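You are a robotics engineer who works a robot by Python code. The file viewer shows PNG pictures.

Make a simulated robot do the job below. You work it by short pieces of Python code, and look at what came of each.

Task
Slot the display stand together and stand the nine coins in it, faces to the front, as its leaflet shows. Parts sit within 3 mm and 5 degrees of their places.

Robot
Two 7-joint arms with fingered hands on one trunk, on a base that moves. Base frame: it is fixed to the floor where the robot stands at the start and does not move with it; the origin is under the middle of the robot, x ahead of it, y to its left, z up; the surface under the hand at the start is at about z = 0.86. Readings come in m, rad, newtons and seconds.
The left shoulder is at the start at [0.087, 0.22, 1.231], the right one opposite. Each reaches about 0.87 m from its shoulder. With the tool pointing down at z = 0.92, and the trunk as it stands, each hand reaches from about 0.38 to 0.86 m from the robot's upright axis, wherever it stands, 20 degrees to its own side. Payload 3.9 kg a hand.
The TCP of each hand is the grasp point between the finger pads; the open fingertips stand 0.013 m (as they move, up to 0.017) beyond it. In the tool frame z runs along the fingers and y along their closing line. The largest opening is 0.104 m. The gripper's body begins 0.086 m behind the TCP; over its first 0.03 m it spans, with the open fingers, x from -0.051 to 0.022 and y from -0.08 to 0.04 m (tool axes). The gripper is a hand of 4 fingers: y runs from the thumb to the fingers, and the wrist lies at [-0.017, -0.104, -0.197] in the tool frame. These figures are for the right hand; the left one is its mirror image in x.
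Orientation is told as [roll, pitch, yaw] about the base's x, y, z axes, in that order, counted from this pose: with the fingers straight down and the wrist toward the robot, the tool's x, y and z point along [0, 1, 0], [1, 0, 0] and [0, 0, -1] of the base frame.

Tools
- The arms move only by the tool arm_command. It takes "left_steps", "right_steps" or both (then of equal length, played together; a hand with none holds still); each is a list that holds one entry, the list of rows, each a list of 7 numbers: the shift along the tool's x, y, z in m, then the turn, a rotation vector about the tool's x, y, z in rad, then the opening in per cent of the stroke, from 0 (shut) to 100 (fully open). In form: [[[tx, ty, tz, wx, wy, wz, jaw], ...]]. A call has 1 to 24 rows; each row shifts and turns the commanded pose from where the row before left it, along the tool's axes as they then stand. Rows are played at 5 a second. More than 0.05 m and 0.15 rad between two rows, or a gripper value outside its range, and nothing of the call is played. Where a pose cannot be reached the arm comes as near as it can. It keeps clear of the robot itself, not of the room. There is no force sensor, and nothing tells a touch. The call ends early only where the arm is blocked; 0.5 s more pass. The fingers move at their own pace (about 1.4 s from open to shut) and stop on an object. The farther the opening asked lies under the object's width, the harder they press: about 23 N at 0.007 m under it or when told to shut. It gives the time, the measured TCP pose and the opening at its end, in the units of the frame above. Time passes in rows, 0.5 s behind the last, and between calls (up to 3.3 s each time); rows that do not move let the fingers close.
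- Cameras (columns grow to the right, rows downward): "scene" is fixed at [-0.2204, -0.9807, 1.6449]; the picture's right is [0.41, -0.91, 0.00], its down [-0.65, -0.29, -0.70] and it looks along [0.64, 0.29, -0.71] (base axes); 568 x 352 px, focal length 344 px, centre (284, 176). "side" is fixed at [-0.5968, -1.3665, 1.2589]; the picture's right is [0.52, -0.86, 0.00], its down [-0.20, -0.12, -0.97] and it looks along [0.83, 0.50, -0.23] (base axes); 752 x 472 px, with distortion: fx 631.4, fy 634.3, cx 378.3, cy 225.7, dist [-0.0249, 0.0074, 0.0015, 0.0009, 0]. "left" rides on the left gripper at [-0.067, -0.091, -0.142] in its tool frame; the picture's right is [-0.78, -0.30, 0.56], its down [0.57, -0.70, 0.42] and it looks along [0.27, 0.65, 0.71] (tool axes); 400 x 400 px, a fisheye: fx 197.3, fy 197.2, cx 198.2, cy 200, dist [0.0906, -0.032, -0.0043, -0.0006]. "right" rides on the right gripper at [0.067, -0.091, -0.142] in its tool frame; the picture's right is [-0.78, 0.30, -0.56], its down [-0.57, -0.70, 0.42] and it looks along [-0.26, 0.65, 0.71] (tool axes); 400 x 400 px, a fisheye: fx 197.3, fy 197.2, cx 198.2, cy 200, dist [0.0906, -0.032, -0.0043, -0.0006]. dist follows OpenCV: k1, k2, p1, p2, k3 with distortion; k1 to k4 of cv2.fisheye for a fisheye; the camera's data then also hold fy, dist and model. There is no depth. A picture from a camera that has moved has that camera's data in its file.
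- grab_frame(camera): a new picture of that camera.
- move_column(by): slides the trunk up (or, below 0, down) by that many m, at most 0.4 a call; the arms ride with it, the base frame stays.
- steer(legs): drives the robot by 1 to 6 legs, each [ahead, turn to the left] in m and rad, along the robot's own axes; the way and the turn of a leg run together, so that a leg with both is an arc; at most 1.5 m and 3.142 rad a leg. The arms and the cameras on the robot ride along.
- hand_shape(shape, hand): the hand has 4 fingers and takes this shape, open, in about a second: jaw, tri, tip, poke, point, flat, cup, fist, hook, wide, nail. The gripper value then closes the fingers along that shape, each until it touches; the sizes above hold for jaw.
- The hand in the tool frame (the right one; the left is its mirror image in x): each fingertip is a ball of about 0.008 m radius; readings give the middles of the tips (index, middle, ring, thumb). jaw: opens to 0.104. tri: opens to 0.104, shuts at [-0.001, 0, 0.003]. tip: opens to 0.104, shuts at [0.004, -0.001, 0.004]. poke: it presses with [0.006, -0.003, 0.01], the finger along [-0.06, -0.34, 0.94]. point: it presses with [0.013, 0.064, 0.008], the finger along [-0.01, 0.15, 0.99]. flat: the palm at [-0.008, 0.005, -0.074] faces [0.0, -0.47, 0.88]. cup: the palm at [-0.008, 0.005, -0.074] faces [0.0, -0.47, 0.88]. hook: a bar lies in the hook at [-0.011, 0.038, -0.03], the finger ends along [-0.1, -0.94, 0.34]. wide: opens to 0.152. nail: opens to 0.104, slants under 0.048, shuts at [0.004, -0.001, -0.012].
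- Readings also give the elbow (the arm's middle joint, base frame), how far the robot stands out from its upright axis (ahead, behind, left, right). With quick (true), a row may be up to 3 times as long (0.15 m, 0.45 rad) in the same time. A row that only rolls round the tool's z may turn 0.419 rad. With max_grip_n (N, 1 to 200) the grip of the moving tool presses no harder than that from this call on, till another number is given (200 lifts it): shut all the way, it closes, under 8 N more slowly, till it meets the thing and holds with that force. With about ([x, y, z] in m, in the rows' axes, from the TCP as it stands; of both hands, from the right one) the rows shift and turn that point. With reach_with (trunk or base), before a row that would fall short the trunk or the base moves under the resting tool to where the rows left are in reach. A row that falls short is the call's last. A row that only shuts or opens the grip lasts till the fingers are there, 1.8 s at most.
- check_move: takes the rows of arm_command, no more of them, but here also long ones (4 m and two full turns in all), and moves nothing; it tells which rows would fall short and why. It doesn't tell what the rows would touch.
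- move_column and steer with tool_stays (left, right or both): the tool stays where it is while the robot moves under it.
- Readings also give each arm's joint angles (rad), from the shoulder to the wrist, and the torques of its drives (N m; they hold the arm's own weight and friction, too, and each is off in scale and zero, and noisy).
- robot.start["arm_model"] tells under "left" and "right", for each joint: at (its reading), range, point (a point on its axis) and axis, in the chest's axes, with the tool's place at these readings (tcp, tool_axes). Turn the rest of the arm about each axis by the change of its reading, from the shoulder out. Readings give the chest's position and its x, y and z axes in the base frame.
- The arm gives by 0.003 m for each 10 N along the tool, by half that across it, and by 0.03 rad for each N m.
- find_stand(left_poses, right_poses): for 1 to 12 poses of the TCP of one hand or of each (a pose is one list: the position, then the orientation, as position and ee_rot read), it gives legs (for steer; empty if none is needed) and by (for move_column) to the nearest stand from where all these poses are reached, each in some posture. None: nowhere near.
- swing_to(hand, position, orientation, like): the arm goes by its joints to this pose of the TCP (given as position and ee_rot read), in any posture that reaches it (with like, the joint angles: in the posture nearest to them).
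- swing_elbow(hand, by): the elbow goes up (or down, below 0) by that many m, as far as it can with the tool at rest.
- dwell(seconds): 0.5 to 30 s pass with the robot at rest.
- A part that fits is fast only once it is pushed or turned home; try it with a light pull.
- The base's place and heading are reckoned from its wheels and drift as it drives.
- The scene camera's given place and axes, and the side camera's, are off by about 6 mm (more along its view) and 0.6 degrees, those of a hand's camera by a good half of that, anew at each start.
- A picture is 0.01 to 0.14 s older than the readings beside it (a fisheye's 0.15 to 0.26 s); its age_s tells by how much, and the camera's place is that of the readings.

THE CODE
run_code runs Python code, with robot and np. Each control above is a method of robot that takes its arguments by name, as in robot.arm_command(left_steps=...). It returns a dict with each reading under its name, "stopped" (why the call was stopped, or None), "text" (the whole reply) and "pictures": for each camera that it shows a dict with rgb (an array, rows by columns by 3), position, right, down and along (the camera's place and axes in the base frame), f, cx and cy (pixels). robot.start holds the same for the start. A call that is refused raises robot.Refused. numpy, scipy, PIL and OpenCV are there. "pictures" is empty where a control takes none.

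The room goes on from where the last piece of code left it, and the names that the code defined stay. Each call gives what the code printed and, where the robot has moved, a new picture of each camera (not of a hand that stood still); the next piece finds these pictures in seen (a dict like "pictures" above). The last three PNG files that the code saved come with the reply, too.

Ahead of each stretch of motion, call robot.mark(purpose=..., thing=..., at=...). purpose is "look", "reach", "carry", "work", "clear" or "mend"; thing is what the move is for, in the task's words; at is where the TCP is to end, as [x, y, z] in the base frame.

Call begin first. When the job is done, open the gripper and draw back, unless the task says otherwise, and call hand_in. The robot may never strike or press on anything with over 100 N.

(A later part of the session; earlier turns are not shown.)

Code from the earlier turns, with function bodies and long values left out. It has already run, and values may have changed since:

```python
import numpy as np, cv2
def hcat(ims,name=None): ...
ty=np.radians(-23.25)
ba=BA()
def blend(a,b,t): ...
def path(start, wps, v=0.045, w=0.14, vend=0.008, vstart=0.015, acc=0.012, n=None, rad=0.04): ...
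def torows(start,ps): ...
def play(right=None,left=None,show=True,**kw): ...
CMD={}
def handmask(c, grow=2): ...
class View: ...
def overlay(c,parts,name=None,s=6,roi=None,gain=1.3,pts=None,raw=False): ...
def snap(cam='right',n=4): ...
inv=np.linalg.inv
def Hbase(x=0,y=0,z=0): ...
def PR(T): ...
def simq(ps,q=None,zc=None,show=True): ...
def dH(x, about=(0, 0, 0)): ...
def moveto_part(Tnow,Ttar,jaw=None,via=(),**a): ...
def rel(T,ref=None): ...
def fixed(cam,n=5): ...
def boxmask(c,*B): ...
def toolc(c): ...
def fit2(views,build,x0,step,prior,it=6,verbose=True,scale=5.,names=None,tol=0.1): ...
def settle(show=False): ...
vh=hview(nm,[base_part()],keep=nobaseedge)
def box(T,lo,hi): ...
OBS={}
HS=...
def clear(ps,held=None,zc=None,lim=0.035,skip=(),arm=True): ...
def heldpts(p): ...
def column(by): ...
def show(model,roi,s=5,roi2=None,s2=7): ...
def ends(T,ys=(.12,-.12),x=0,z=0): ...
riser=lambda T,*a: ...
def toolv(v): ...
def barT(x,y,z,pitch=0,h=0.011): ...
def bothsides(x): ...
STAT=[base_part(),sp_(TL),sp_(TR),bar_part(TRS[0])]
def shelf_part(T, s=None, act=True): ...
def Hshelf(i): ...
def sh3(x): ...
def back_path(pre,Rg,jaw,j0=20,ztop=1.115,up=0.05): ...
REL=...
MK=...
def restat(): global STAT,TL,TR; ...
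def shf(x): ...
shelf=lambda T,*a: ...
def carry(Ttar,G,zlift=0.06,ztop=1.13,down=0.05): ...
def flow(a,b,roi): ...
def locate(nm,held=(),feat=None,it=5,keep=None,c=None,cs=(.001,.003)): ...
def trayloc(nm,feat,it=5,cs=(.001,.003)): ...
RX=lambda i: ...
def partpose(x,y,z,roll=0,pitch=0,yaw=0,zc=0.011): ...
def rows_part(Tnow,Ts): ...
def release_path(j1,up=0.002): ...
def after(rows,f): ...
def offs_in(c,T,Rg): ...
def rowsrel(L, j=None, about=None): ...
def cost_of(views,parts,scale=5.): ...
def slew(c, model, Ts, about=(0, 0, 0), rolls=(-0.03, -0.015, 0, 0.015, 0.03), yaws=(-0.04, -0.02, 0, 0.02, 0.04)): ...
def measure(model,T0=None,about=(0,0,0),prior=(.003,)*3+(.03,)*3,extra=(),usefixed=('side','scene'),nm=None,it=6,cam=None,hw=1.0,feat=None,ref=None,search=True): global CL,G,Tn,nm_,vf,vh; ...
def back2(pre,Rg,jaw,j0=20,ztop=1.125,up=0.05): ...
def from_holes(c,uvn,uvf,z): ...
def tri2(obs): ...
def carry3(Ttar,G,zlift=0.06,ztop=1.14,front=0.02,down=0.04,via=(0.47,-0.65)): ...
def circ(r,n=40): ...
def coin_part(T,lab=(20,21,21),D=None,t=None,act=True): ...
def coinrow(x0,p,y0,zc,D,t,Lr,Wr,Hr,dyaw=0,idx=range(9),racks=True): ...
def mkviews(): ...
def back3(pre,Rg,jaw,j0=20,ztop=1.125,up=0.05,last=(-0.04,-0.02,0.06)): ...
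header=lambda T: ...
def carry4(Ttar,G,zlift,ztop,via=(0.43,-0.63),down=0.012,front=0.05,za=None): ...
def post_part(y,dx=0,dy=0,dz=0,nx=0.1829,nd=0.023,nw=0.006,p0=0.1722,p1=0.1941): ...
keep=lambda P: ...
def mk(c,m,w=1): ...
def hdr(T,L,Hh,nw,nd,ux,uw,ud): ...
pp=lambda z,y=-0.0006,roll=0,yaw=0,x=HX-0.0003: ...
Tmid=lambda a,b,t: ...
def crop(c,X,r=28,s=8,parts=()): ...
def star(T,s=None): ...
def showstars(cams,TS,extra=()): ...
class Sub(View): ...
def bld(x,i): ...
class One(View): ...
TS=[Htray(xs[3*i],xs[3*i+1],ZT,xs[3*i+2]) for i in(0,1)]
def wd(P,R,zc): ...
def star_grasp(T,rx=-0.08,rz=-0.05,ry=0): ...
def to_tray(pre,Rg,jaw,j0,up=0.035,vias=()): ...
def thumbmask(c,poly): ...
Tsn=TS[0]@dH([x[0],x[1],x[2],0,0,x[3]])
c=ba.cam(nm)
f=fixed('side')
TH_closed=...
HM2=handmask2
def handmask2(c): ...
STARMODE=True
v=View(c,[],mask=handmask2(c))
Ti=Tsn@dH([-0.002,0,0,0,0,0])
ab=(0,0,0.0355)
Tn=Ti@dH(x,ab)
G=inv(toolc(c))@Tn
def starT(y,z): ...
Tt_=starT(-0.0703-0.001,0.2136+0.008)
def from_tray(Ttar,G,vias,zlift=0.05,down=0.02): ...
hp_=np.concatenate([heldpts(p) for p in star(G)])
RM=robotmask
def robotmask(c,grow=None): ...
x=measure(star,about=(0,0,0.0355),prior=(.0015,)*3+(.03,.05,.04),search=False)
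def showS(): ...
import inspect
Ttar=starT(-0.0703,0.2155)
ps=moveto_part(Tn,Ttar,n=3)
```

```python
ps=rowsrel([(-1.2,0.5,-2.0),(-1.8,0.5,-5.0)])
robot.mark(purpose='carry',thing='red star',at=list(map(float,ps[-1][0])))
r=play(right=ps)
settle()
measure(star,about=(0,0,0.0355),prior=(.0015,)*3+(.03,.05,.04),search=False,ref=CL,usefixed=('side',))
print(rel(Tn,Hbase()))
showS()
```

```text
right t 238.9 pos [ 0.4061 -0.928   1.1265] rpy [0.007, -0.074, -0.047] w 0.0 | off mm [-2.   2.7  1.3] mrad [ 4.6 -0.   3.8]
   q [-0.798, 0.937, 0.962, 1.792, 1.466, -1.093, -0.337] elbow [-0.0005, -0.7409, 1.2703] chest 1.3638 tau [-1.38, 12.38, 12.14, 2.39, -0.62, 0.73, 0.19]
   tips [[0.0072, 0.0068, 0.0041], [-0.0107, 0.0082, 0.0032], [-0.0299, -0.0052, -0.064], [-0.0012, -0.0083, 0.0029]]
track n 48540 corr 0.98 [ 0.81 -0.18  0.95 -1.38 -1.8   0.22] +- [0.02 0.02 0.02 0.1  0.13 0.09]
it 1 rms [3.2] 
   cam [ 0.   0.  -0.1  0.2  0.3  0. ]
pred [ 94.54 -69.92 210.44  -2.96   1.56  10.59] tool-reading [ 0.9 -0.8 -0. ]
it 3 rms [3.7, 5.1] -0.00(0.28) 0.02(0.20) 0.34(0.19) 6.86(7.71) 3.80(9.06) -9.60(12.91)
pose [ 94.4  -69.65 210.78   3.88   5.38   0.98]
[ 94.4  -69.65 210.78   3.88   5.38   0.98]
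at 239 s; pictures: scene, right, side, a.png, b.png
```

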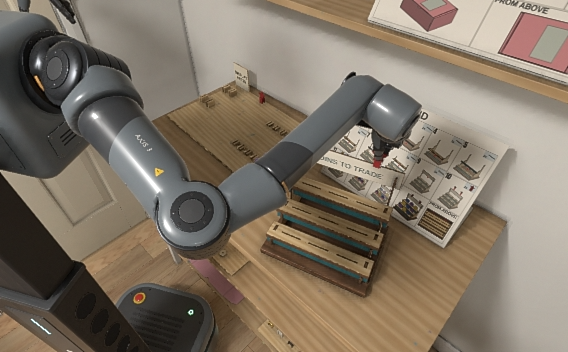

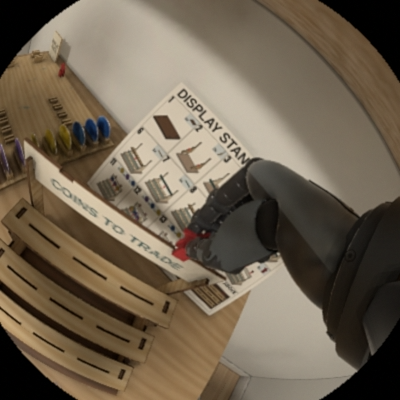

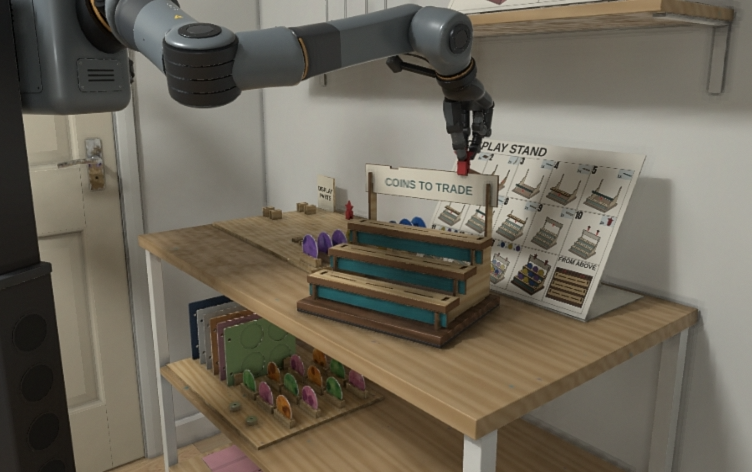

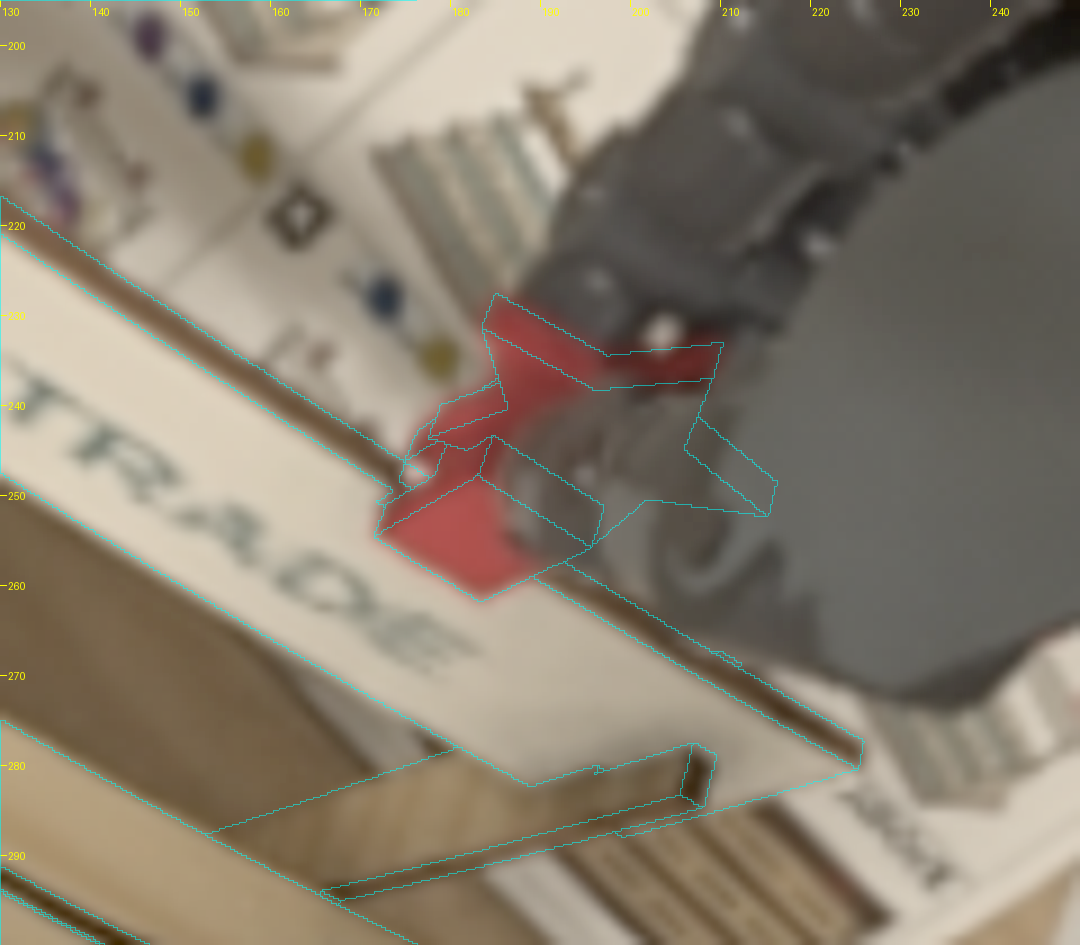

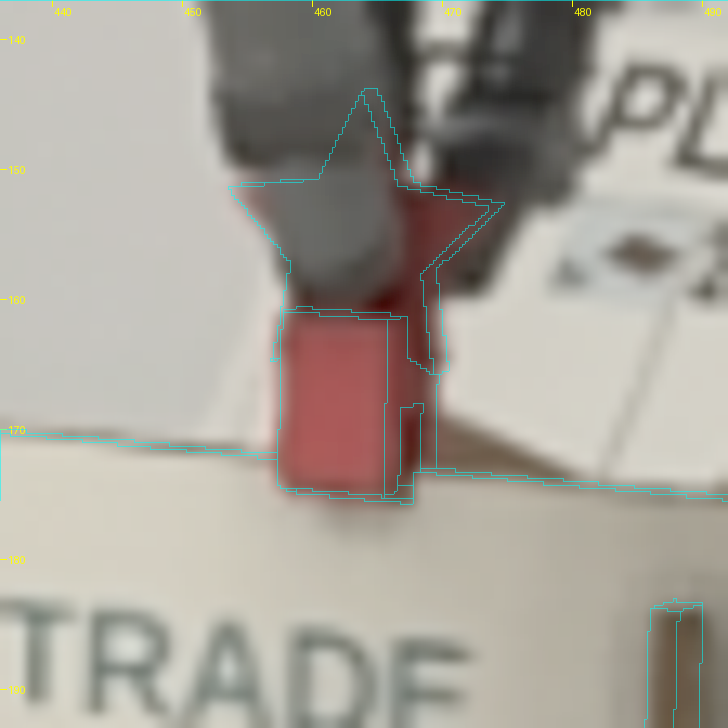

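```python
ps=rowsrel([(-0.8,-0.5,-1.5),(-0.9,-0.5,-4.5),(-0.9,-0.5,-8.0)])
robot.mark(purpose='carry',thing='red star',at=list(map(float,ps[-1][0])))
r=play(right=ps)
settle()
measure(star,about=(0,0,0.0355),prior=(.0015,)*3+(.03,.05,.04),search=False,ref=CL,usefixed=('side',))
print(rel(Tn,Hbase()))
showS()
```

```text
right t 240.3 pos [ 0.4059 -0.9286  1.1185] rpy [0.009, -0.074, -0.046] w 0.0 | off mm [-1.3  2.6  1.3] mrad [ 6.6 -0.1  4.9]
   q [-0.792, 0.929, 0.948, 1.785, 1.461, -1.082, -0.349] elbow [0.0009, -0.7398, 1.2672] chest 1.3638 tau [-1.44, 11.67, 12.29, 2.58, -0.63, 0.75, 0.16]
   tips [[0.0072, 0.0068, 0.0041], [-0.0107, 0.0082, 0.0032], [-0.0299, -0.0052, -0.064], [0.0007, -0.0073, 0.0018]]
track n 48863 corr 0.98 [ 0.87 -1.32 -0.59 -1.09 -0.44  2.26] +- [0.02 0.02 0.02 0.1  0.13 0.09]
it 2 rms [3.1] 
   cam [-0.1 -0.1  0.  -0.5  0.  -0.3]
pred [ 93.49 -70.22 202.64   3.57   5.95   1.  ] tool-reading [0.8 0.3 1.5]
it 6 rms [3.9, 4.9] 0.38(0.33) -0.04(0.24) -0.15(0.20) 1.60(8.95) -0.19(11.17) -1.09(18.38)
pose [ 93.88 -70.2  202.48   5.16   5.77  -0.09]
[ 93.88 -70.2  202.48   5.16   5.77  -0.09]
at 241 s; pictures: scene, right, side, a.png, b.png
```

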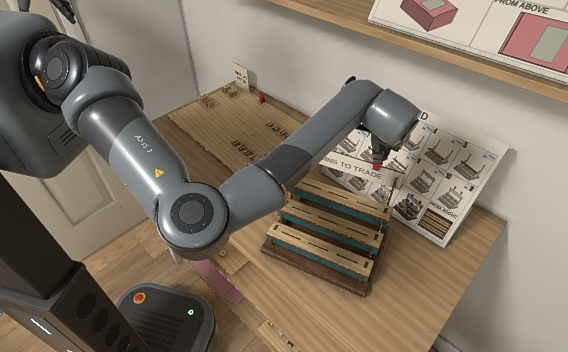

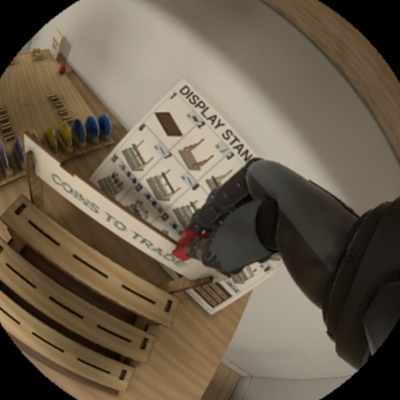

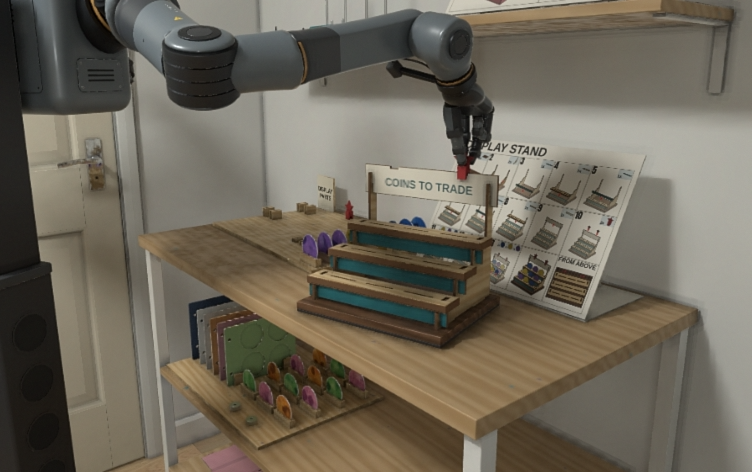

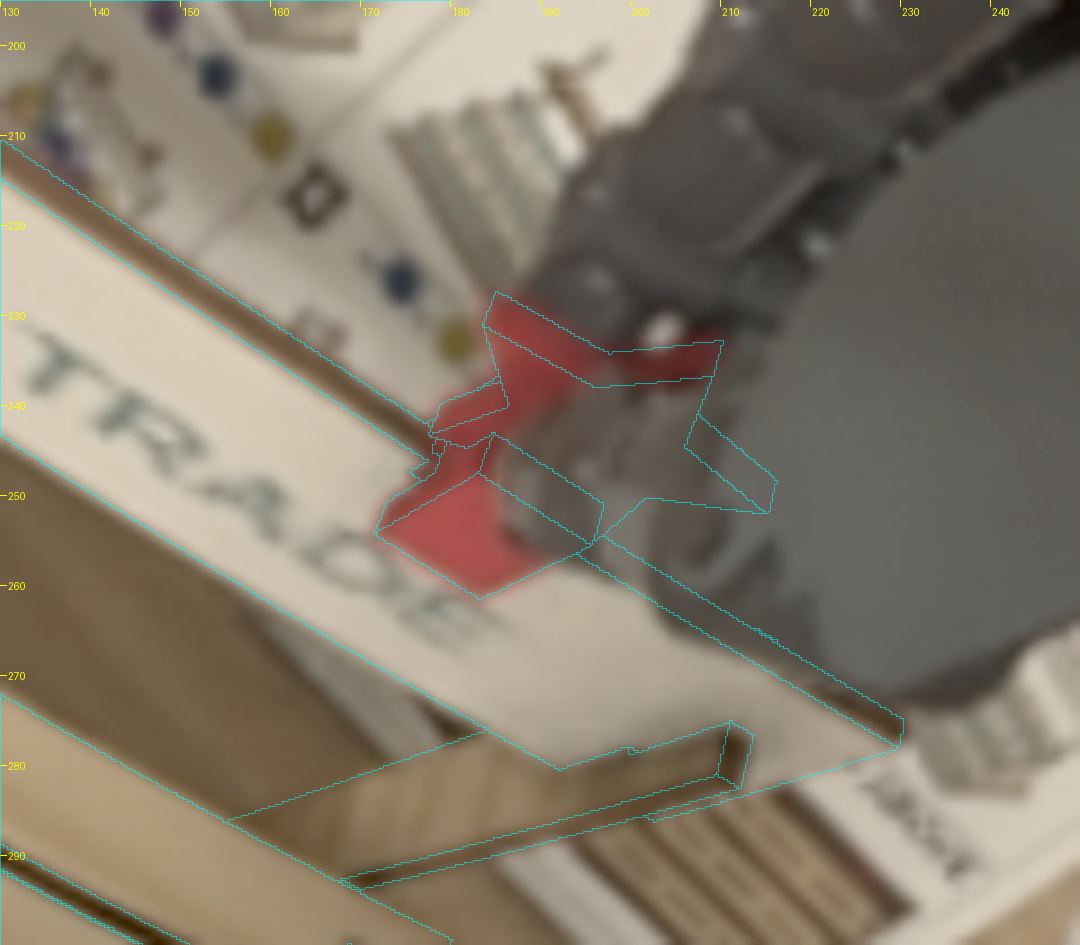

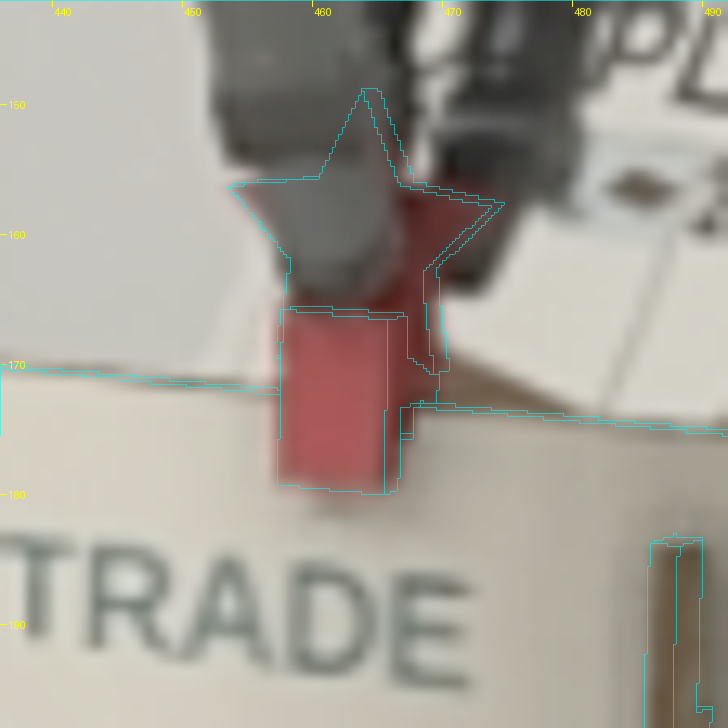

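```python
ps=rowsrel([(0,0,-3.0),(0,0,-5.5)])
robot.mark(purpose='carry',thing='red star',at=list(map(float,ps[-1][0])))
r=play(right=ps)
settle()
measure(star,about=(0,0,0.0355),prior=(.0015,)*3+(.03,.05,.04),search=False,ref=CL,usefixed=('side',))
print(rel(Tn,Hbase()))
showS()
```

```text
right t 241.5 pos [ 0.4051 -0.9277  1.1162] rpy [0.005, -0.078, -0.047] w 0.0 | off mm [-2.1  3.5  4.5] mrad [ 2.4 -3.9  3.6]
   q [-0.789, 0.923, 0.939, 1.785, 1.454, -1.073, -0.351] elbow [-0.0002, -0.7393, 1.2635] chest 1.3632 tau [-2.47, 9.91, 8.99, 1.92, -0.6, 0.35, 0.07]
   tips [[0.0072, 0.0068, 0.0041], [-0.0107, 0.0082, 0.0032], [-0.0299, -0.0052, -0.064], [0.0007, -0.0073, 0.0018]]
track n 50575 corr 0.99 [ 1.   -2.27  1.05  0.49 -2.77  0.75] +- [0.02 0.02 0.02 0.1  0.13 0.09]
it 3 rms [3.4] 
   cam [ 0.1  0.1 -0.2  0.9  0.8  0.8]
pred [ 94.07 -69.58 199.48   3.35   1.77   0.16] tool-reading [2.3 0.1 1.1]
it 5 rms [4.1, 4.5] 0.35(0.33) -0.19(0.24) -0.05(0.22) 2.11(9.58) 16.88(11.88) -5.41(18.97)
pose [ 93.82 -69.69 199.43   5.46  18.65  -5.23]
[ 93.82 -69.69 199.43   5.46  18.65  -5.23]
at 242 s; pictures: scene, right, side, a.png, b.png
```

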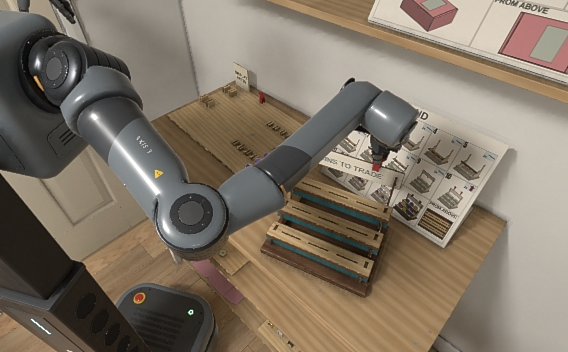

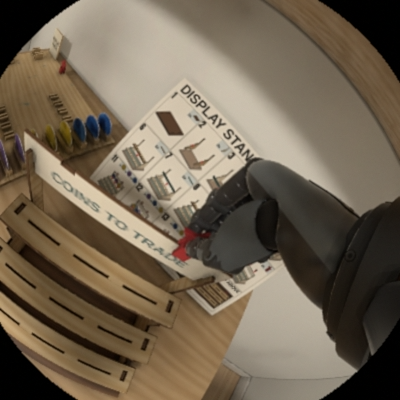

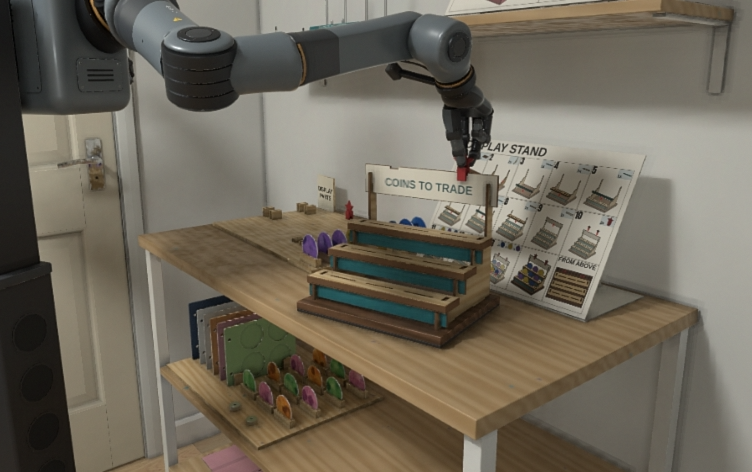

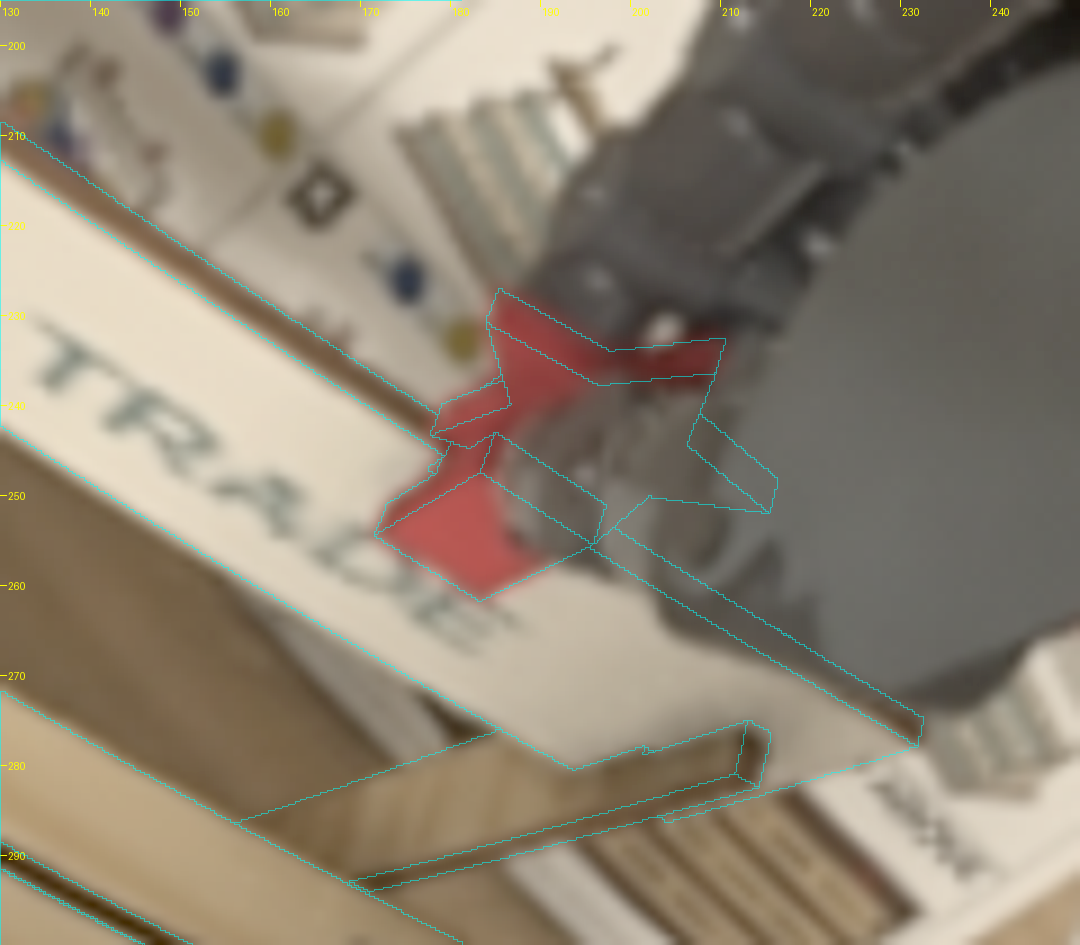

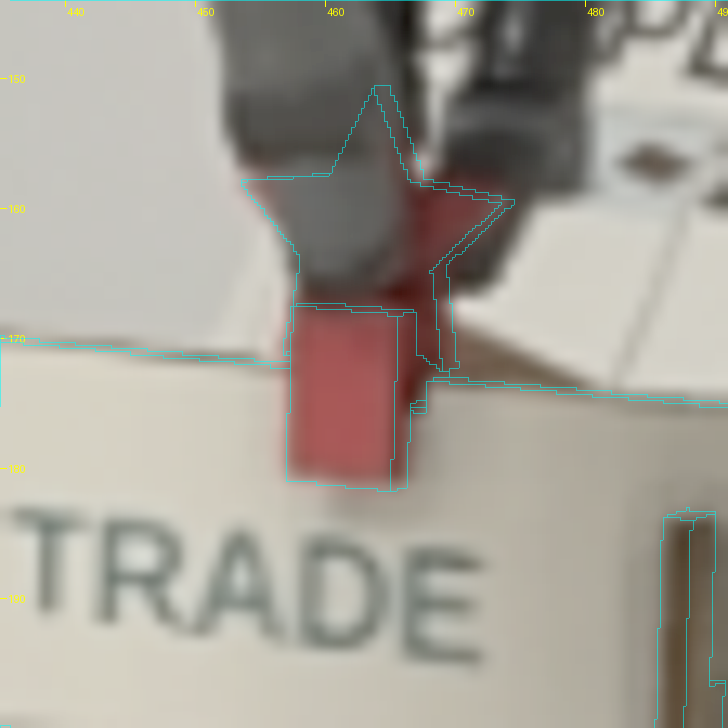

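```python
MK['star']=star
T1=Hbase(0.0937,-0.0700,0.1996)
REL.append(('star',inv(Hbase())@T1)); restat()
print(OBS.keys())
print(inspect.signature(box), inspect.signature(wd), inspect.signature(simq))
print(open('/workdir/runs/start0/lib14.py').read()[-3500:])
Pg,Rg=star_grasp(TS[1]); print(Pg, [wd(Pg+[0,0,d],Rg,1.22) for d in (0,0.04)], wd(Pg+[0,0,0.18],Rg,1.363))
print(np.round(TS[0][:3,3],4),np.round(TS[1][:3,3],4))
```

```text
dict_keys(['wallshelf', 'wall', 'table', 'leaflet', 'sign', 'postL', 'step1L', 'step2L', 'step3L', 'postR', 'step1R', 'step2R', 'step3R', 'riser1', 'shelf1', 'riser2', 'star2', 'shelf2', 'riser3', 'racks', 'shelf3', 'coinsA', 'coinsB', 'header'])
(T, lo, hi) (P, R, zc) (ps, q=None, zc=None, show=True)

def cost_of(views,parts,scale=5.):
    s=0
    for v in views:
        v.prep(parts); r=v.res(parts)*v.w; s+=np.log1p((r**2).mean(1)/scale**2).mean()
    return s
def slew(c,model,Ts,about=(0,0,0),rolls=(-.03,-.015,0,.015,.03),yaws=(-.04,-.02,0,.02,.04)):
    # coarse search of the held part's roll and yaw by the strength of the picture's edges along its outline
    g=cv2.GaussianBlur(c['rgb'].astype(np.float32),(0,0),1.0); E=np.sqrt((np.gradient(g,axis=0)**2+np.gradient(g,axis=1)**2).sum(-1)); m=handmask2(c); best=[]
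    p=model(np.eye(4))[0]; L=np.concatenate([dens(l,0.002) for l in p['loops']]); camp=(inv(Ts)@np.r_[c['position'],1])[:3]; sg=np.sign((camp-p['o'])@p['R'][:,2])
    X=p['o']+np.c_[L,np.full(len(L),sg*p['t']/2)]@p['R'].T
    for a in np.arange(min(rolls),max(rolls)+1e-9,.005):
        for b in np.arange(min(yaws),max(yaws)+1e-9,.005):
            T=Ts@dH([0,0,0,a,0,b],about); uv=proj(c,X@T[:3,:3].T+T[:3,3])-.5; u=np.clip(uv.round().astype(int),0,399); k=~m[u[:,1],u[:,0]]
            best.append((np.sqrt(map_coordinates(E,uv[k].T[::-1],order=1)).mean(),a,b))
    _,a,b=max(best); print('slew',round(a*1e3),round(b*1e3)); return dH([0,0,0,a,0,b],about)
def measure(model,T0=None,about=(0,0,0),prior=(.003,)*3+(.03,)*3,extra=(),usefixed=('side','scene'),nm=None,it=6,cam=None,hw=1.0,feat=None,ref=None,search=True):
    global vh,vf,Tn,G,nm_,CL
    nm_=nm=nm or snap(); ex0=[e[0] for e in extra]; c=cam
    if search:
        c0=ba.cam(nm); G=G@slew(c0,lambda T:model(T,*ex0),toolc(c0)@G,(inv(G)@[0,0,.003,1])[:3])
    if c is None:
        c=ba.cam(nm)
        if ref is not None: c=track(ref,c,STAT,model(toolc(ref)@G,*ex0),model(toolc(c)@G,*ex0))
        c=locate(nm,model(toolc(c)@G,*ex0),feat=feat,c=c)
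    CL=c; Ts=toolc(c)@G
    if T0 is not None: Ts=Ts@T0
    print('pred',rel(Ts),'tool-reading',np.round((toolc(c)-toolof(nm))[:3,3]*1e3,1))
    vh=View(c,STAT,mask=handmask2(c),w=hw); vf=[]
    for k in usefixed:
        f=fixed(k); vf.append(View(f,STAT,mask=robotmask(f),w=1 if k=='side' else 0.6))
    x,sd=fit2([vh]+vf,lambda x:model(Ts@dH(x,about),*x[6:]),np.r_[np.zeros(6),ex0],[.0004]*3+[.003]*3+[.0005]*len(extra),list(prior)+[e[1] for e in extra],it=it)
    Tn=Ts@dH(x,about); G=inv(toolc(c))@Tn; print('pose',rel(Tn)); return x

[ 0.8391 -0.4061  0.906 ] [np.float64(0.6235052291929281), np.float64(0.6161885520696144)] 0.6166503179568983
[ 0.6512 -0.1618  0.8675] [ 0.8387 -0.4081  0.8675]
at 242 s; pictures: none, as the robot has not moved
```

```python
OBS['star1']=box(Hbase(),(0.085,-0.090,0.198),(0.102,-0.050,0.251))
Pg,Rg=star_grasp(TS[1]); DZ=0.15
pre=Pg+[0,0,0.04+DZ]
rp=release_path(16)
ps=rp+after(rp,lambda:to_tray(pre,Rg,16,16,up=0.045,vias=[(0.50,-0.76,1.165,0.3),(0.68,-0.53,1.13,0.7)]))
print(len(ps))
for p in ps: print(np.round(p[0],3),round(p[2]),round(wd(p[0],p[1],1.363),3))
print(clear(ps[4:]))
print(robot.check_move(right_steps=[torows(CMD['right'],ps)])['text'] if len(ps)<=24 else 'long')
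simq(ps)
```

```text
21
[ 0.407 -0.931  1.114] 8 0.492
[ 0.407 -0.931  1.114] 16 0.492
[ 0.407 -0.931  1.134] 16 0.49
[ 0.414 -0.918  1.158] 16 0.478
[ 0.434 -0.882  1.161] 16 0.45
[ 0.454 -0.844  1.162] 16 0.423
[ 0.475 -0.806  1.163] 16 0.401
[ 0.498 -0.769  1.162] 16 0.384
[ 0.522 -0.733  1.16 ] 16 0.375
[ 0.548 -0.699  1.156] 16 0.373
[ 0.574 -0.665  1.151] 16 0.377
[ 0.601 -0.631  1.145] 16 0.387
[ 0.627 -0.597  1.14 ] 16 0.402
[ 0.655 -0.564  1.135] 16 0.422
[ 0.684 -0.533  1.129] 16 0.448
[ 0.716 -0.504  1.122] 16 0.479
[ 0.749 -0.477  1.115] 16 0.514
[ 0.782 -0.45   1.108] 16 0.55
[ 0.81  -0.429  1.102] 16 0.581
[ 0.829 -0.414  1.098] 16 0.603
[ 0.839 -0.406  1.096] 16 0.615
rows 17 near: {'hand/header': (24, 1), 'hand/star1': (-5, 1), 'wrist/wallshelf': (-50, 14), 'hand/wallshelf': (33, 10), 'arm/wallshelf': (-18, 13), 'hand/wall': (9, 17)}
   min wrist-shoulder 0.373 max 0.615
None
every row is in reach
right fingertips at the last pose, as now bent (base frame): [[0.845, -0.398, 1.094], [0.84, -0.415, 1.095], [0.817, -0.427, 1.161], [0.829, -0.401, 1.095]]
[ 0.407 -0.931  1.114] [-0.79  0.93  0.93  1.78  1.45 -1.07 -0.35] 0.0 elbow [ 0.   -0.74  1.26] wrist [ 0.29 -0.94  1.3 ]
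[ 0.407 -0.931  1.114] [-0.79  0.93  0.93  1.78  1.45 -1.07 -0.35] 0.0 elbow [ 0.   -0.74  1.26] wrist [ 0.29 -0.94  1.3 ]
[ 0.407 -0.931  1.134] [-0.8   0.95  0.98  1.79  1.47 -1.1  -0.33] 0.0 elbow [ 0.   -0.74  1.27] wrist [ 0.29 -0.94  1.32]
[ 0.414 -0.918  1.158] [-0.81  0.96  1.01  1.84  1.46 -1.13 -0.26] 0.0 elbow [ 0.   -0.75  1.28] wrist [ 0.29 -0.93  1.35]
[ 0.434 -0.882  1.161] [-0.83  0.97  0.97  1.96  1.38 -1.1  -0.1 ] 0.0 elbow [ 0.   -0.75  1.28] wrist [ 0.31 -0.89  1.35]
[ 0.454 -0.844  1.162] [-0.83  0.99  0.91  2.06  1.28 -1.07  0.07] 0.0 elbow [ 0.   -0.75  1.28] wrist [ 0.33 -0.85  1.35]
[ 0.475 -0.806  1.163] [-0.81  1.02  0.84  2.14  1.17 -1.06  0.24] 0.0 elbow [ 0.01 -0.75  1.28] wrist [ 0.36 -0.81  1.35]
[ 0.498 -0.769  1.162] [-0.77  1.08  0.75  2.2   1.06 -1.05  0.41] 0.0 elbow [ 0.03 -0.76  1.29] wrist [ 0.38 -0.77  1.35]
[ 0.522 -0.733  1.16 ] [-0.7   1.16  0.64  2.22  0.96 -1.06  0.59] 0.0 elbow [ 0.06 -0.77  1.29] wrist [ 0.4  -0.73  1.35]
[ 0.548 -0.699  1.156] [-0.61  1.26  0.5   2.22  0.88 -1.06  0.76] 0.0 elbow [ 0.09 -0.77  1.3 ] wrist [ 0.43 -0.69  1.34]
[ 0.574 -0.665  1.151] [-0.47  1.38  0.31  2.2   0.82 -1.06  0.93] 0.0 elbow [ 0.12 -0.78  1.32] wrist [ 0.45 -0.66  1.34]
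[ 0.601 -0.631  1.145] [-0.25  1.5   0.05  2.17  0.78 -1.04  1.1 ] 0.0 elbow [ 0.17 -0.78  1.34] wrist [ 0.48 -0.62  1.33]
[ 0.627 -0.597  1.14 ] [ 0.1   1.52 -0.3   2.13  0.75 -1.08  1.21] 0.0 elbow [ 0.21 -0.77  1.34] wrist [ 0.51 -0.59  1.33]
[ 0.655 -0.564  1.135] [ 0.35  1.38 -0.5   2.06  0.68 -1.2   1.22] 0.0 elbow [ 0.25 -0.75  1.31] wrist [ 0.53 -0.55  1.32]
[ 0.684 -0.533  1.129] [ 0.51  1.23 -0.61  1.95  0.61 -1.28  1.22] 0.0 elbow [ 0.28 -0.72  1.29] wrist [ 0.56 -0.52  1.32]
[ 0.716 -0.504  1.122] [ 0.64  1.09 -0.7   1.81  0.56 -1.31  1.21] 0.0 elbow [ 0.32 -0.69  1.27] wrist [ 0.6  -0.49  1.31]
[ 0.749 -0.477  1.115] [ 0.76  0.96 -0.77  1.64  0.53 -1.32  1.21] 0.0 elbow [ 0.35 -0.66  1.26] wrist [ 0.63 -0.46  1.3 ]
[ 0.782 -0.45   1.108] [ 0.87  0.83 -0.83  1.44  0.5  -1.29  1.21] 0.0 elbow [ 0.37 -0.62  1.26] wrist [ 0.66 -0.43  1.3 ]
[ 0.81  -0.429  1.102] [ 0.96  0.72 -0.88  1.25  0.5  -1.26  1.2 ] 0.0 elbow [ 0.39 -0.58  1.27] wrist [ 0.69 -0.4   1.29]
[ 0.829 -0.414  1.098] [ 1.03  0.64 -0.91  1.1   0.5  -1.21  1.19] 0.0 elbow [ 0.4  -0.55  1.27] wrist [ 0.71 -0.39  1.29]
[ 0.839 -0.406  1.096] [ 1.07  0.59 -0.93  1.    0.5  -1.19  1.18] 0.0 elbow [ 0.41 -0.54  1.27] wrist [ 0.72 -0.38  1.28]
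at 242 s; pictures: scene, side
```

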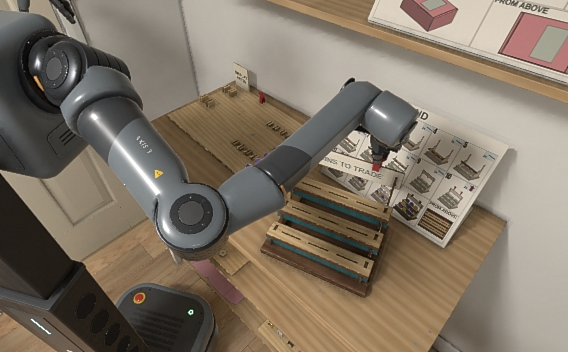

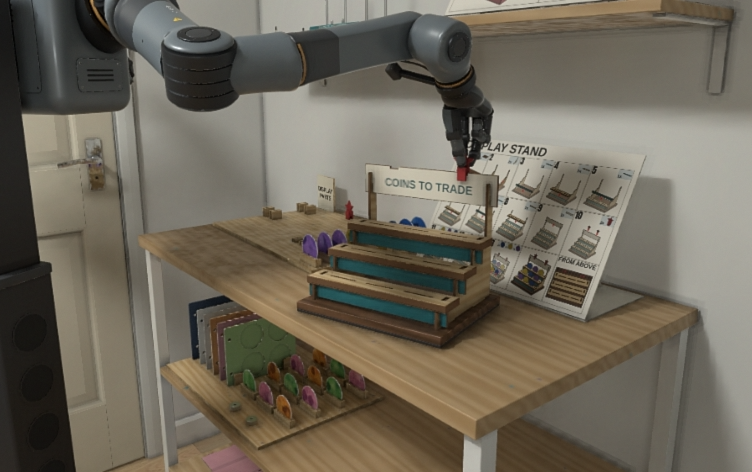

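```python
import subprocess
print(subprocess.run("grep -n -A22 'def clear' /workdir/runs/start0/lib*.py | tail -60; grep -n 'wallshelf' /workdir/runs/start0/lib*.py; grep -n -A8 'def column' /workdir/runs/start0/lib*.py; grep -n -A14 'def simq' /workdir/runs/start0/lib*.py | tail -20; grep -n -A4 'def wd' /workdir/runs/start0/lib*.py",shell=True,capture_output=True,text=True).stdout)
for k in ('wall','wallshelf','table','sign','leaflet','star2','coinsA','coinsB'):
    o=OBS[k]; print(k,[np.round(a,3).tolist() for a in o])
print('ty',ty)
```

```text
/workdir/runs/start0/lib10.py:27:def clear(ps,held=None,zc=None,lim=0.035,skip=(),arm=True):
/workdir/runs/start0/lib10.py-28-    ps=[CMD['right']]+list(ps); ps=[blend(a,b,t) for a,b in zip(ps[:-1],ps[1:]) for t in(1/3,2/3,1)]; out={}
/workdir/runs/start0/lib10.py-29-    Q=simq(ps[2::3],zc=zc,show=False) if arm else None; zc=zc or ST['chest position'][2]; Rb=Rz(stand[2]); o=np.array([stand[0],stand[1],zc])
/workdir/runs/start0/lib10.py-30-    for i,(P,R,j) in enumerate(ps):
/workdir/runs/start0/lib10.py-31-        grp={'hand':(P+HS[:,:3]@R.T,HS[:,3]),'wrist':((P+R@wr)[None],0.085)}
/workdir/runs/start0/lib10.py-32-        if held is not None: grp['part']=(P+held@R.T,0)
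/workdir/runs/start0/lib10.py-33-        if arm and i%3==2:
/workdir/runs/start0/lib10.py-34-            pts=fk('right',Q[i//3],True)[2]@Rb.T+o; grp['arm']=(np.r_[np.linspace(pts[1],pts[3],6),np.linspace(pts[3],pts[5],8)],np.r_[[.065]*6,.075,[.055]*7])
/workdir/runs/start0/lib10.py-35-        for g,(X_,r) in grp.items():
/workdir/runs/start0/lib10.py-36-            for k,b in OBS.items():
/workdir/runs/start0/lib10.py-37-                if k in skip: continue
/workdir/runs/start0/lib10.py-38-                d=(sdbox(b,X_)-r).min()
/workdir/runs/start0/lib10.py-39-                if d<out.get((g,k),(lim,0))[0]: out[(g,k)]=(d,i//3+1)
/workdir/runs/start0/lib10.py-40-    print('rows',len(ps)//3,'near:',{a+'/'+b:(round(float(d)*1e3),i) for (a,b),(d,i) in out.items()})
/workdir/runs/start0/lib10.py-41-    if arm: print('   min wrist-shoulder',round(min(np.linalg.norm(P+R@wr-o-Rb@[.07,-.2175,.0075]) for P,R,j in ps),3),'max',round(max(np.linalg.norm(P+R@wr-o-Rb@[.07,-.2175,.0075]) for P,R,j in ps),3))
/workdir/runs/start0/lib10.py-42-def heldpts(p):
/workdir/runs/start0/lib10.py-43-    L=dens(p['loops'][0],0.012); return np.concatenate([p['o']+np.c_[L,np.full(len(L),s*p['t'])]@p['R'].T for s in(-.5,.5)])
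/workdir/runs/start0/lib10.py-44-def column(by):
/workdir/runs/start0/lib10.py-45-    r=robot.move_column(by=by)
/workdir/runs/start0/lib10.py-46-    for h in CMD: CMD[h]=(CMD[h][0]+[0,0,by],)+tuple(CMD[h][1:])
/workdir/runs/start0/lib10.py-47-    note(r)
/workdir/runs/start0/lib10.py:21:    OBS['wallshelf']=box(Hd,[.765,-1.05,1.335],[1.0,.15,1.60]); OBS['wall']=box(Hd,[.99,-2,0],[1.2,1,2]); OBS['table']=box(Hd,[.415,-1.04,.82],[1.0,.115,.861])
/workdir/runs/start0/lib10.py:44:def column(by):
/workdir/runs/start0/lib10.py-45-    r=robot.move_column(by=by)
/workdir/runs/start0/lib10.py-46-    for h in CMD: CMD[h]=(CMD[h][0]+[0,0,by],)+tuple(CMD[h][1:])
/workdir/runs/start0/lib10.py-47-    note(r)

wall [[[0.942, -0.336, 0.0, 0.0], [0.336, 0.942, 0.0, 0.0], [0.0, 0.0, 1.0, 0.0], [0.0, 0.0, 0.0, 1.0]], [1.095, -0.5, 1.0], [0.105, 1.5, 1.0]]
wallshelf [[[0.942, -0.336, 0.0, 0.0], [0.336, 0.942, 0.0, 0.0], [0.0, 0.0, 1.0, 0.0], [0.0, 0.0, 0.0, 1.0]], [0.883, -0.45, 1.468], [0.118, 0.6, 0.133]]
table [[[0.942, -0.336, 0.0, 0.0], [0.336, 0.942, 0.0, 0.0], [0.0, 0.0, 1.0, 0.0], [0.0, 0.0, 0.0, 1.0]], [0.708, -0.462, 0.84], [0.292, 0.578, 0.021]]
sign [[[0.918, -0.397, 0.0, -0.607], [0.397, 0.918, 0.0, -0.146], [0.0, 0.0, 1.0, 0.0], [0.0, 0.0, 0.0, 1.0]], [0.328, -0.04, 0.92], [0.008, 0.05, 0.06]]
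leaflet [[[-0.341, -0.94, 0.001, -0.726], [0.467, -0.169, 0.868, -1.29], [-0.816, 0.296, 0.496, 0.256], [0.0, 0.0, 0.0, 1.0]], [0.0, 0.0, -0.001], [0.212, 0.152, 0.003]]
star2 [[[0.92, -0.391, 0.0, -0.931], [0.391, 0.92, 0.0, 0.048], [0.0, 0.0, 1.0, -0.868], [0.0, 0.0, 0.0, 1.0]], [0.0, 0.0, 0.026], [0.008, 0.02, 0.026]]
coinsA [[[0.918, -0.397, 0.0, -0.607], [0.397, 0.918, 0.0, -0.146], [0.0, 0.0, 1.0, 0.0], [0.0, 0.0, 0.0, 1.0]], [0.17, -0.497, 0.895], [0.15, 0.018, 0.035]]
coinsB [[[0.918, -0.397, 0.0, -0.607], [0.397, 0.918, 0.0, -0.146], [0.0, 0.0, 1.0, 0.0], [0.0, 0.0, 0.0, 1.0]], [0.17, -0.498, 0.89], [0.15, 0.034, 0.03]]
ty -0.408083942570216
at 242 s; pictures: none, as the robot has not moved
```

```python
Pg,Rg=star_grasp(TS[1],rx=-0.09); DZ=0.15
V=np.array([0.70,-0.52,1.125])
rp=release_path(16)
psA=rp+after(rp,lambda:to_tray(V,Rg,16,16,up=0.050,vias=[(0.50,-0.77,1.165,0.4)]))
print(len(psA)); clear(psA[3:])
print(robot.check_move(right_steps=[torows(CMD['right'],psA)])['text'])
qA=simq(psA,show=False)[-1]
C0=CMD['right']; CMD['right']=(V-[0,0,DZ],Rg,16)
pre=Pg+[0,0,0.04]
psB=path(CMD['right'],[(pre+[-0.03,0.0,0.012],Rg,16,None,0.04),(pre,Rg,16)])
psC=path(psB[-1],[(Pg,Rg,16)])
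clear(psB+psC,zc=1.363-DZ); simq(psB+psC,q=qA,zc=1.363-DZ)
CMD['right']=C0
print(HS.round(3).tolist())
```

```text
17
rows 14 near: {'hand/header': (27, 1), 'hand/star1': (1, 1), 'wrist/wallshelf': (-28, 14), 'hand/wallshelf': (34, 11), 'arm/wallshelf': (3, 14)}
   min wrist-shoulder 0.376 max 0.488
every row is in reach
right fingertips at the last pose, as now bent (base frame): [[0.707, -0.513, 1.123], [0.701, -0.53, 1.124], [0.677, -0.541, 1.19], [0.691, -0.515, 1.124]]
rows 10 near: {'arm/postL': (34, 2), 'arm/header': (31, 2), 'hand/star2': (3, 9), 'hand/wall': (9, 7), 'hand/table': (32, 10)}
   min wrist-shoulder 0.467 max 0.621
[ 0.713 -0.507  0.973] [ 0.64  1.08 -0.7   1.82  0.53 -1.37  1.28] 0.0 elbow [ 0.32 -0.69  1.12] wrist [ 0.59 -0.48  1.16]
[ 0.732 -0.487  0.97 ] [ 0.71  1.   -0.75  1.72  0.51 -1.37  1.27] 0.0 elbow [ 0.34 -0.67  1.11] wrist [ 0.61 -0.46  1.16]
[ 0.758 -0.46   0.966] [ 0.81  0.9  -0.8   1.58  0.49 -1.36  1.26] 0.0 elbow [ 0.36 -0.64  1.11] wrist [ 0.64 -0.43  1.15]
[ 0.785 -0.431  0.962] [ 0.9   0.79 -0.86  1.42  0.47 -1.33  1.25] 0.0 elbow [ 0.38 -0.6   1.11] wrist [ 0.67 -0.4   1.15]
[ 0.808 -0.411  0.957] [ 0.98  0.69 -0.9   1.25  0.47 -1.29  1.24] 0.0 elbow [ 0.39 -0.57  1.12] wrist [ 0.69 -0.38  1.14]
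[ 0.828 -0.406  0.95 ] [ 1.03  0.63 -0.92  1.1   0.48 -1.23  1.21] 0.0 elbow [ 0.4  -0.55  1.12] wrist [ 0.71 -0.38  1.14]
[ 0.839 -0.406  0.946] [ 1.06  0.59 -0.94  1.01  0.49 -1.18  1.19] 0.0 elbow [ 0.41 -0.54  1.12] wrist [ 0.72 -0.38  1.13]
[ 0.839 -0.406  0.931] [ 1.05  0.58 -0.95  0.99  0.48 -1.16  1.2 ] 0.0 elbow [ 0.41 -0.53  1.12] wrist [ 0.72 -0.38  1.12]
[ 0.839 -0.406  0.915] [ 1.04  0.56 -0.96  0.96  0.47 -1.12  1.22] 0.0 elbow [ 0.4  -0.53  1.11] wrist [ 0.72 -0.38  1.1 ]
[ 0.839 -0.406  0.906] [ 1.03  0.55 -0.97  0.94  0.46 -1.1   1.22] 0.0 elbow [ 0.4  -0.53  1.11] wrist [ 0.72 -0.38  1.09]
[[0.008, 0.02, 0.004, 0.008], [-0.011, 0.02, 0.004, 0.008], [0.0, -0.02, 0.003, 0.008], [0.01, 0.045, -0.035, 0.012], [-0.012, 0.045, -0.035, 0.012], [-0.035, 0.04, -0.035, 0.012], [0.01, 0.03, -0.08, 0.016], [-0.033, 0.03, -0.08, 0.016], [-0.012, -0.01, -0.11, 0.04], [0.0, -0.03, -0.035, 0.013], [-0.005, -0.035, -0.075, 0.02], [-0.017, -0.055, -0.135, 0.04], [0.072, -0.098, -0.152, 0.028]]
at 242 s; pictures: scene, side
```

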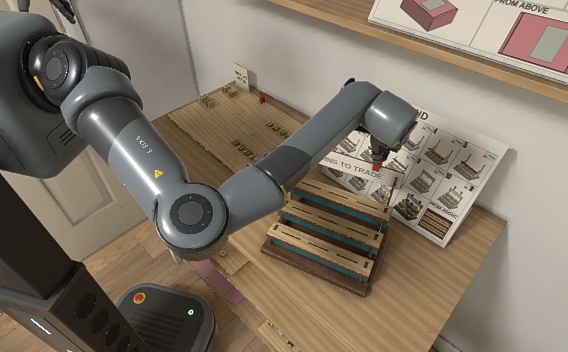

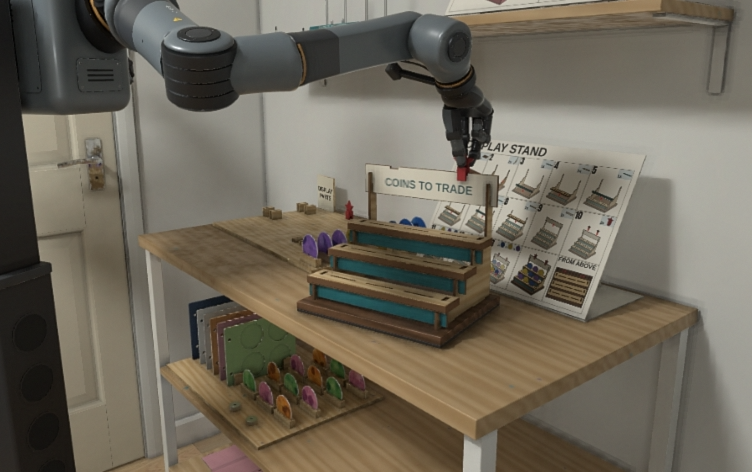

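```python
V=np.array([0.655,-0.455,1.115])
psA=rp+after(rp,lambda:to_tray(V,Rg,16,16,up=0.052,vias=[(0.47,-0.78,1.168,0.35)]))
for p in psA: print(np.round(p[0],3),round(p[2]))
clear(psA[3:]); qA=simq(psA,show=False)[-1]
C0=CMD['right']; CMD['right']=(V-[0,0,DZ],Rg,16)
psB=path(CMD['right'],[(pre+[-0.03,-0.005,0.010],Rg,16,None,0.04),(pre,Rg,16)])
clear(psB,zc=1.363-DZ); simq(psB,q=qA,zc=1.363-DZ)
CMD['right']=C0
```

```text
[ 0.407 -0.931  1.114] 8
[ 0.407 -0.931  1.114] 16
[ 0.407 -0.931  1.134] 16
[ 0.41  -0.924  1.161] 16
[ 0.425 -0.888  1.167] 16
[ 0.441 -0.849  1.167] 16
[ 0.458 -0.81   1.167] 16
[ 0.477 -0.772  1.164] 16
[ 0.496 -0.735  1.16 ] 16
[ 0.517 -0.698  1.155] 16
[ 0.538 -0.661  1.149] 16
[ 0.558 -0.625  1.143] 16
[ 0.579 -0.588  1.137] 16
[ 0.6   -0.552  1.131] 16
[ 0.62  -0.516  1.125] 16
[ 0.637 -0.486  1.12 ] 16
[ 0.649 -0.466  1.117] 16
[ 0.655 -0.455  1.115] 16
rows 15 near: {'hand/header': (27, 1), 'hand/star1': (2, 1)}
   min wrist-shoulder 0.34 max 0.488
rows 7 near: {'hand/star2': (17, 7), 'hand/wall': (9, 7)}
   min wrist-shoulder 0.43 max 0.614
[ 0.673 -0.45   0.964] [ 0.64  1.03 -0.78  1.95  0.45 -1.49  1.41] 0.0 elbow [ 0.32 -0.68  1.11] wrist [ 0.55 -0.42  1.15]
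[ 0.7   -0.442  0.962] [ 0.71  0.97 -0.81  1.83  0.45 -1.46  1.38] 0.0 elbow [ 0.34 -0.66  1.11] wrist [ 0.58 -0.42  1.15]
[ 0.737 -0.432  0.96 ] [ 0.8   0.88 -0.84  1.66  0.46 -1.42  1.34] 0.0 elbow [ 0.36 -0.64  1.11] wrist [ 0.62 -0.4   1.15]
[ 0.776 -0.421  0.958] [ 0.9   0.79 -0.88  1.45  0.47 -1.35  1.29] 0.0 elbow [ 0.38 -0.61  1.11] wrist [ 0.66 -0.39  1.14]
[ 0.806 -0.412  0.955] [ 0.98  0.71 -0.91  1.26  0.48 -1.28  1.25] 0.0 elbow [ 0.39 -0.58  1.12] wrist [ 0.69 -0.39  1.14]
[ 0.828 -0.408  0.95 ] [ 1.04  0.64 -0.94  1.11  0.5  -1.22  1.22] 0.0 elbow [ 0.4  -0.55  1.12] wrist [ 0.71 -0.38  1.14]
[ 0.839 -0.406  0.946] [ 1.07  0.6  -0.95  1.01  0.51 -1.18  1.2 ] 0.0 elbow [ 0.41 -0.54  1.13] wrist [ 0.72 -0.38  1.13]
at 242 s; pictures: none, as the robot has not moved
```

```python
psA=rp+after(rp,lambda:to_tray(V,Rg,16,16,up=0.052,vias=[(0.47,-0.78,1.168,0.35),(0.595,-0.61,1.14,0.75)]))
print(len(psA)); clear(psA[3:])
robot.mark(purpose='clear',thing='red star',at=list(map(float,psA[3][0])))
r=play(right=psA[:2],show=False)
robot.mark(purpose='reach',thing='second red star',at=list(map(float,Pg)))
r=play(right=psA[2:])
column(-DZ)
settle()
nm=snap(); c=ba.cam(nm)
overlay(c,STAT+star(TS[1]),'a.png',s=3,roi=(0,0,400,400))
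f=fixed('side'); X=(T1@[0,0,.02,1])[:3]
hcat([crop(fixed('side'),X,28,13,STAT),crop(fixed('scene'),X,18,15,STAT)],'b.png')
```

```text
18
rows 15 near: {'hand/header': (27, 1), 'hand/star1': (2, 1), 'wrist/wallshelf': (35, 11)}
   min wrist-shoulder 0.354 max 0.488
right t 247.4 pos [ 0.6519 -0.4519  1.1165] rpy [-0.005, -0.084, -0.352] w 0.0161 | off mm [-3.1  3.1  1.5] mrad [ 1.6  5.7 -0.6]
   q [0.574, 1.025, -0.707, 2.03, 0.429, -1.55, 1.396] elbow [0.3085, -0.6854, 1.2427] chest 1.3607 tau [16.99, 7.3, 11.68, 2.75, -1.37, 0.34, 0.14]
   tips [[0.0083, 0.0154, 0.0037], [-0.0114, 0.0156, 0.0041], [-0.0305, -0.0063, -0.0541], [-0.0002, -0.0172, 0.0031]]
right t 249.8 pos [ 0.6523 -0.4508  0.9681] rpy [-0.005, -0.084, -0.351] w 0.0161 | off mm [-2.7  4.2  3.1] mrad [1.6 5.7 0.4]
   q [0.574, 1.031, -0.717, 2.026, 0.428, -1.538, 1.403] elbow [0.3064, -0.6861, 1.0974] chest 1.2135 tau [16.94, 6.54, 11.18, 2.55, -1.43, 0.34, 0.19]
   tips [[0.0083, 0.0154, 0.0037], [-0.0114, 0.0156, 0.0041], [-0.0305, -0.0063, -0.0541], [-0.0002, -0.0172, 0.0031]]
at 250 s; pictures: scene, right, left, side, a.png, b.png
```

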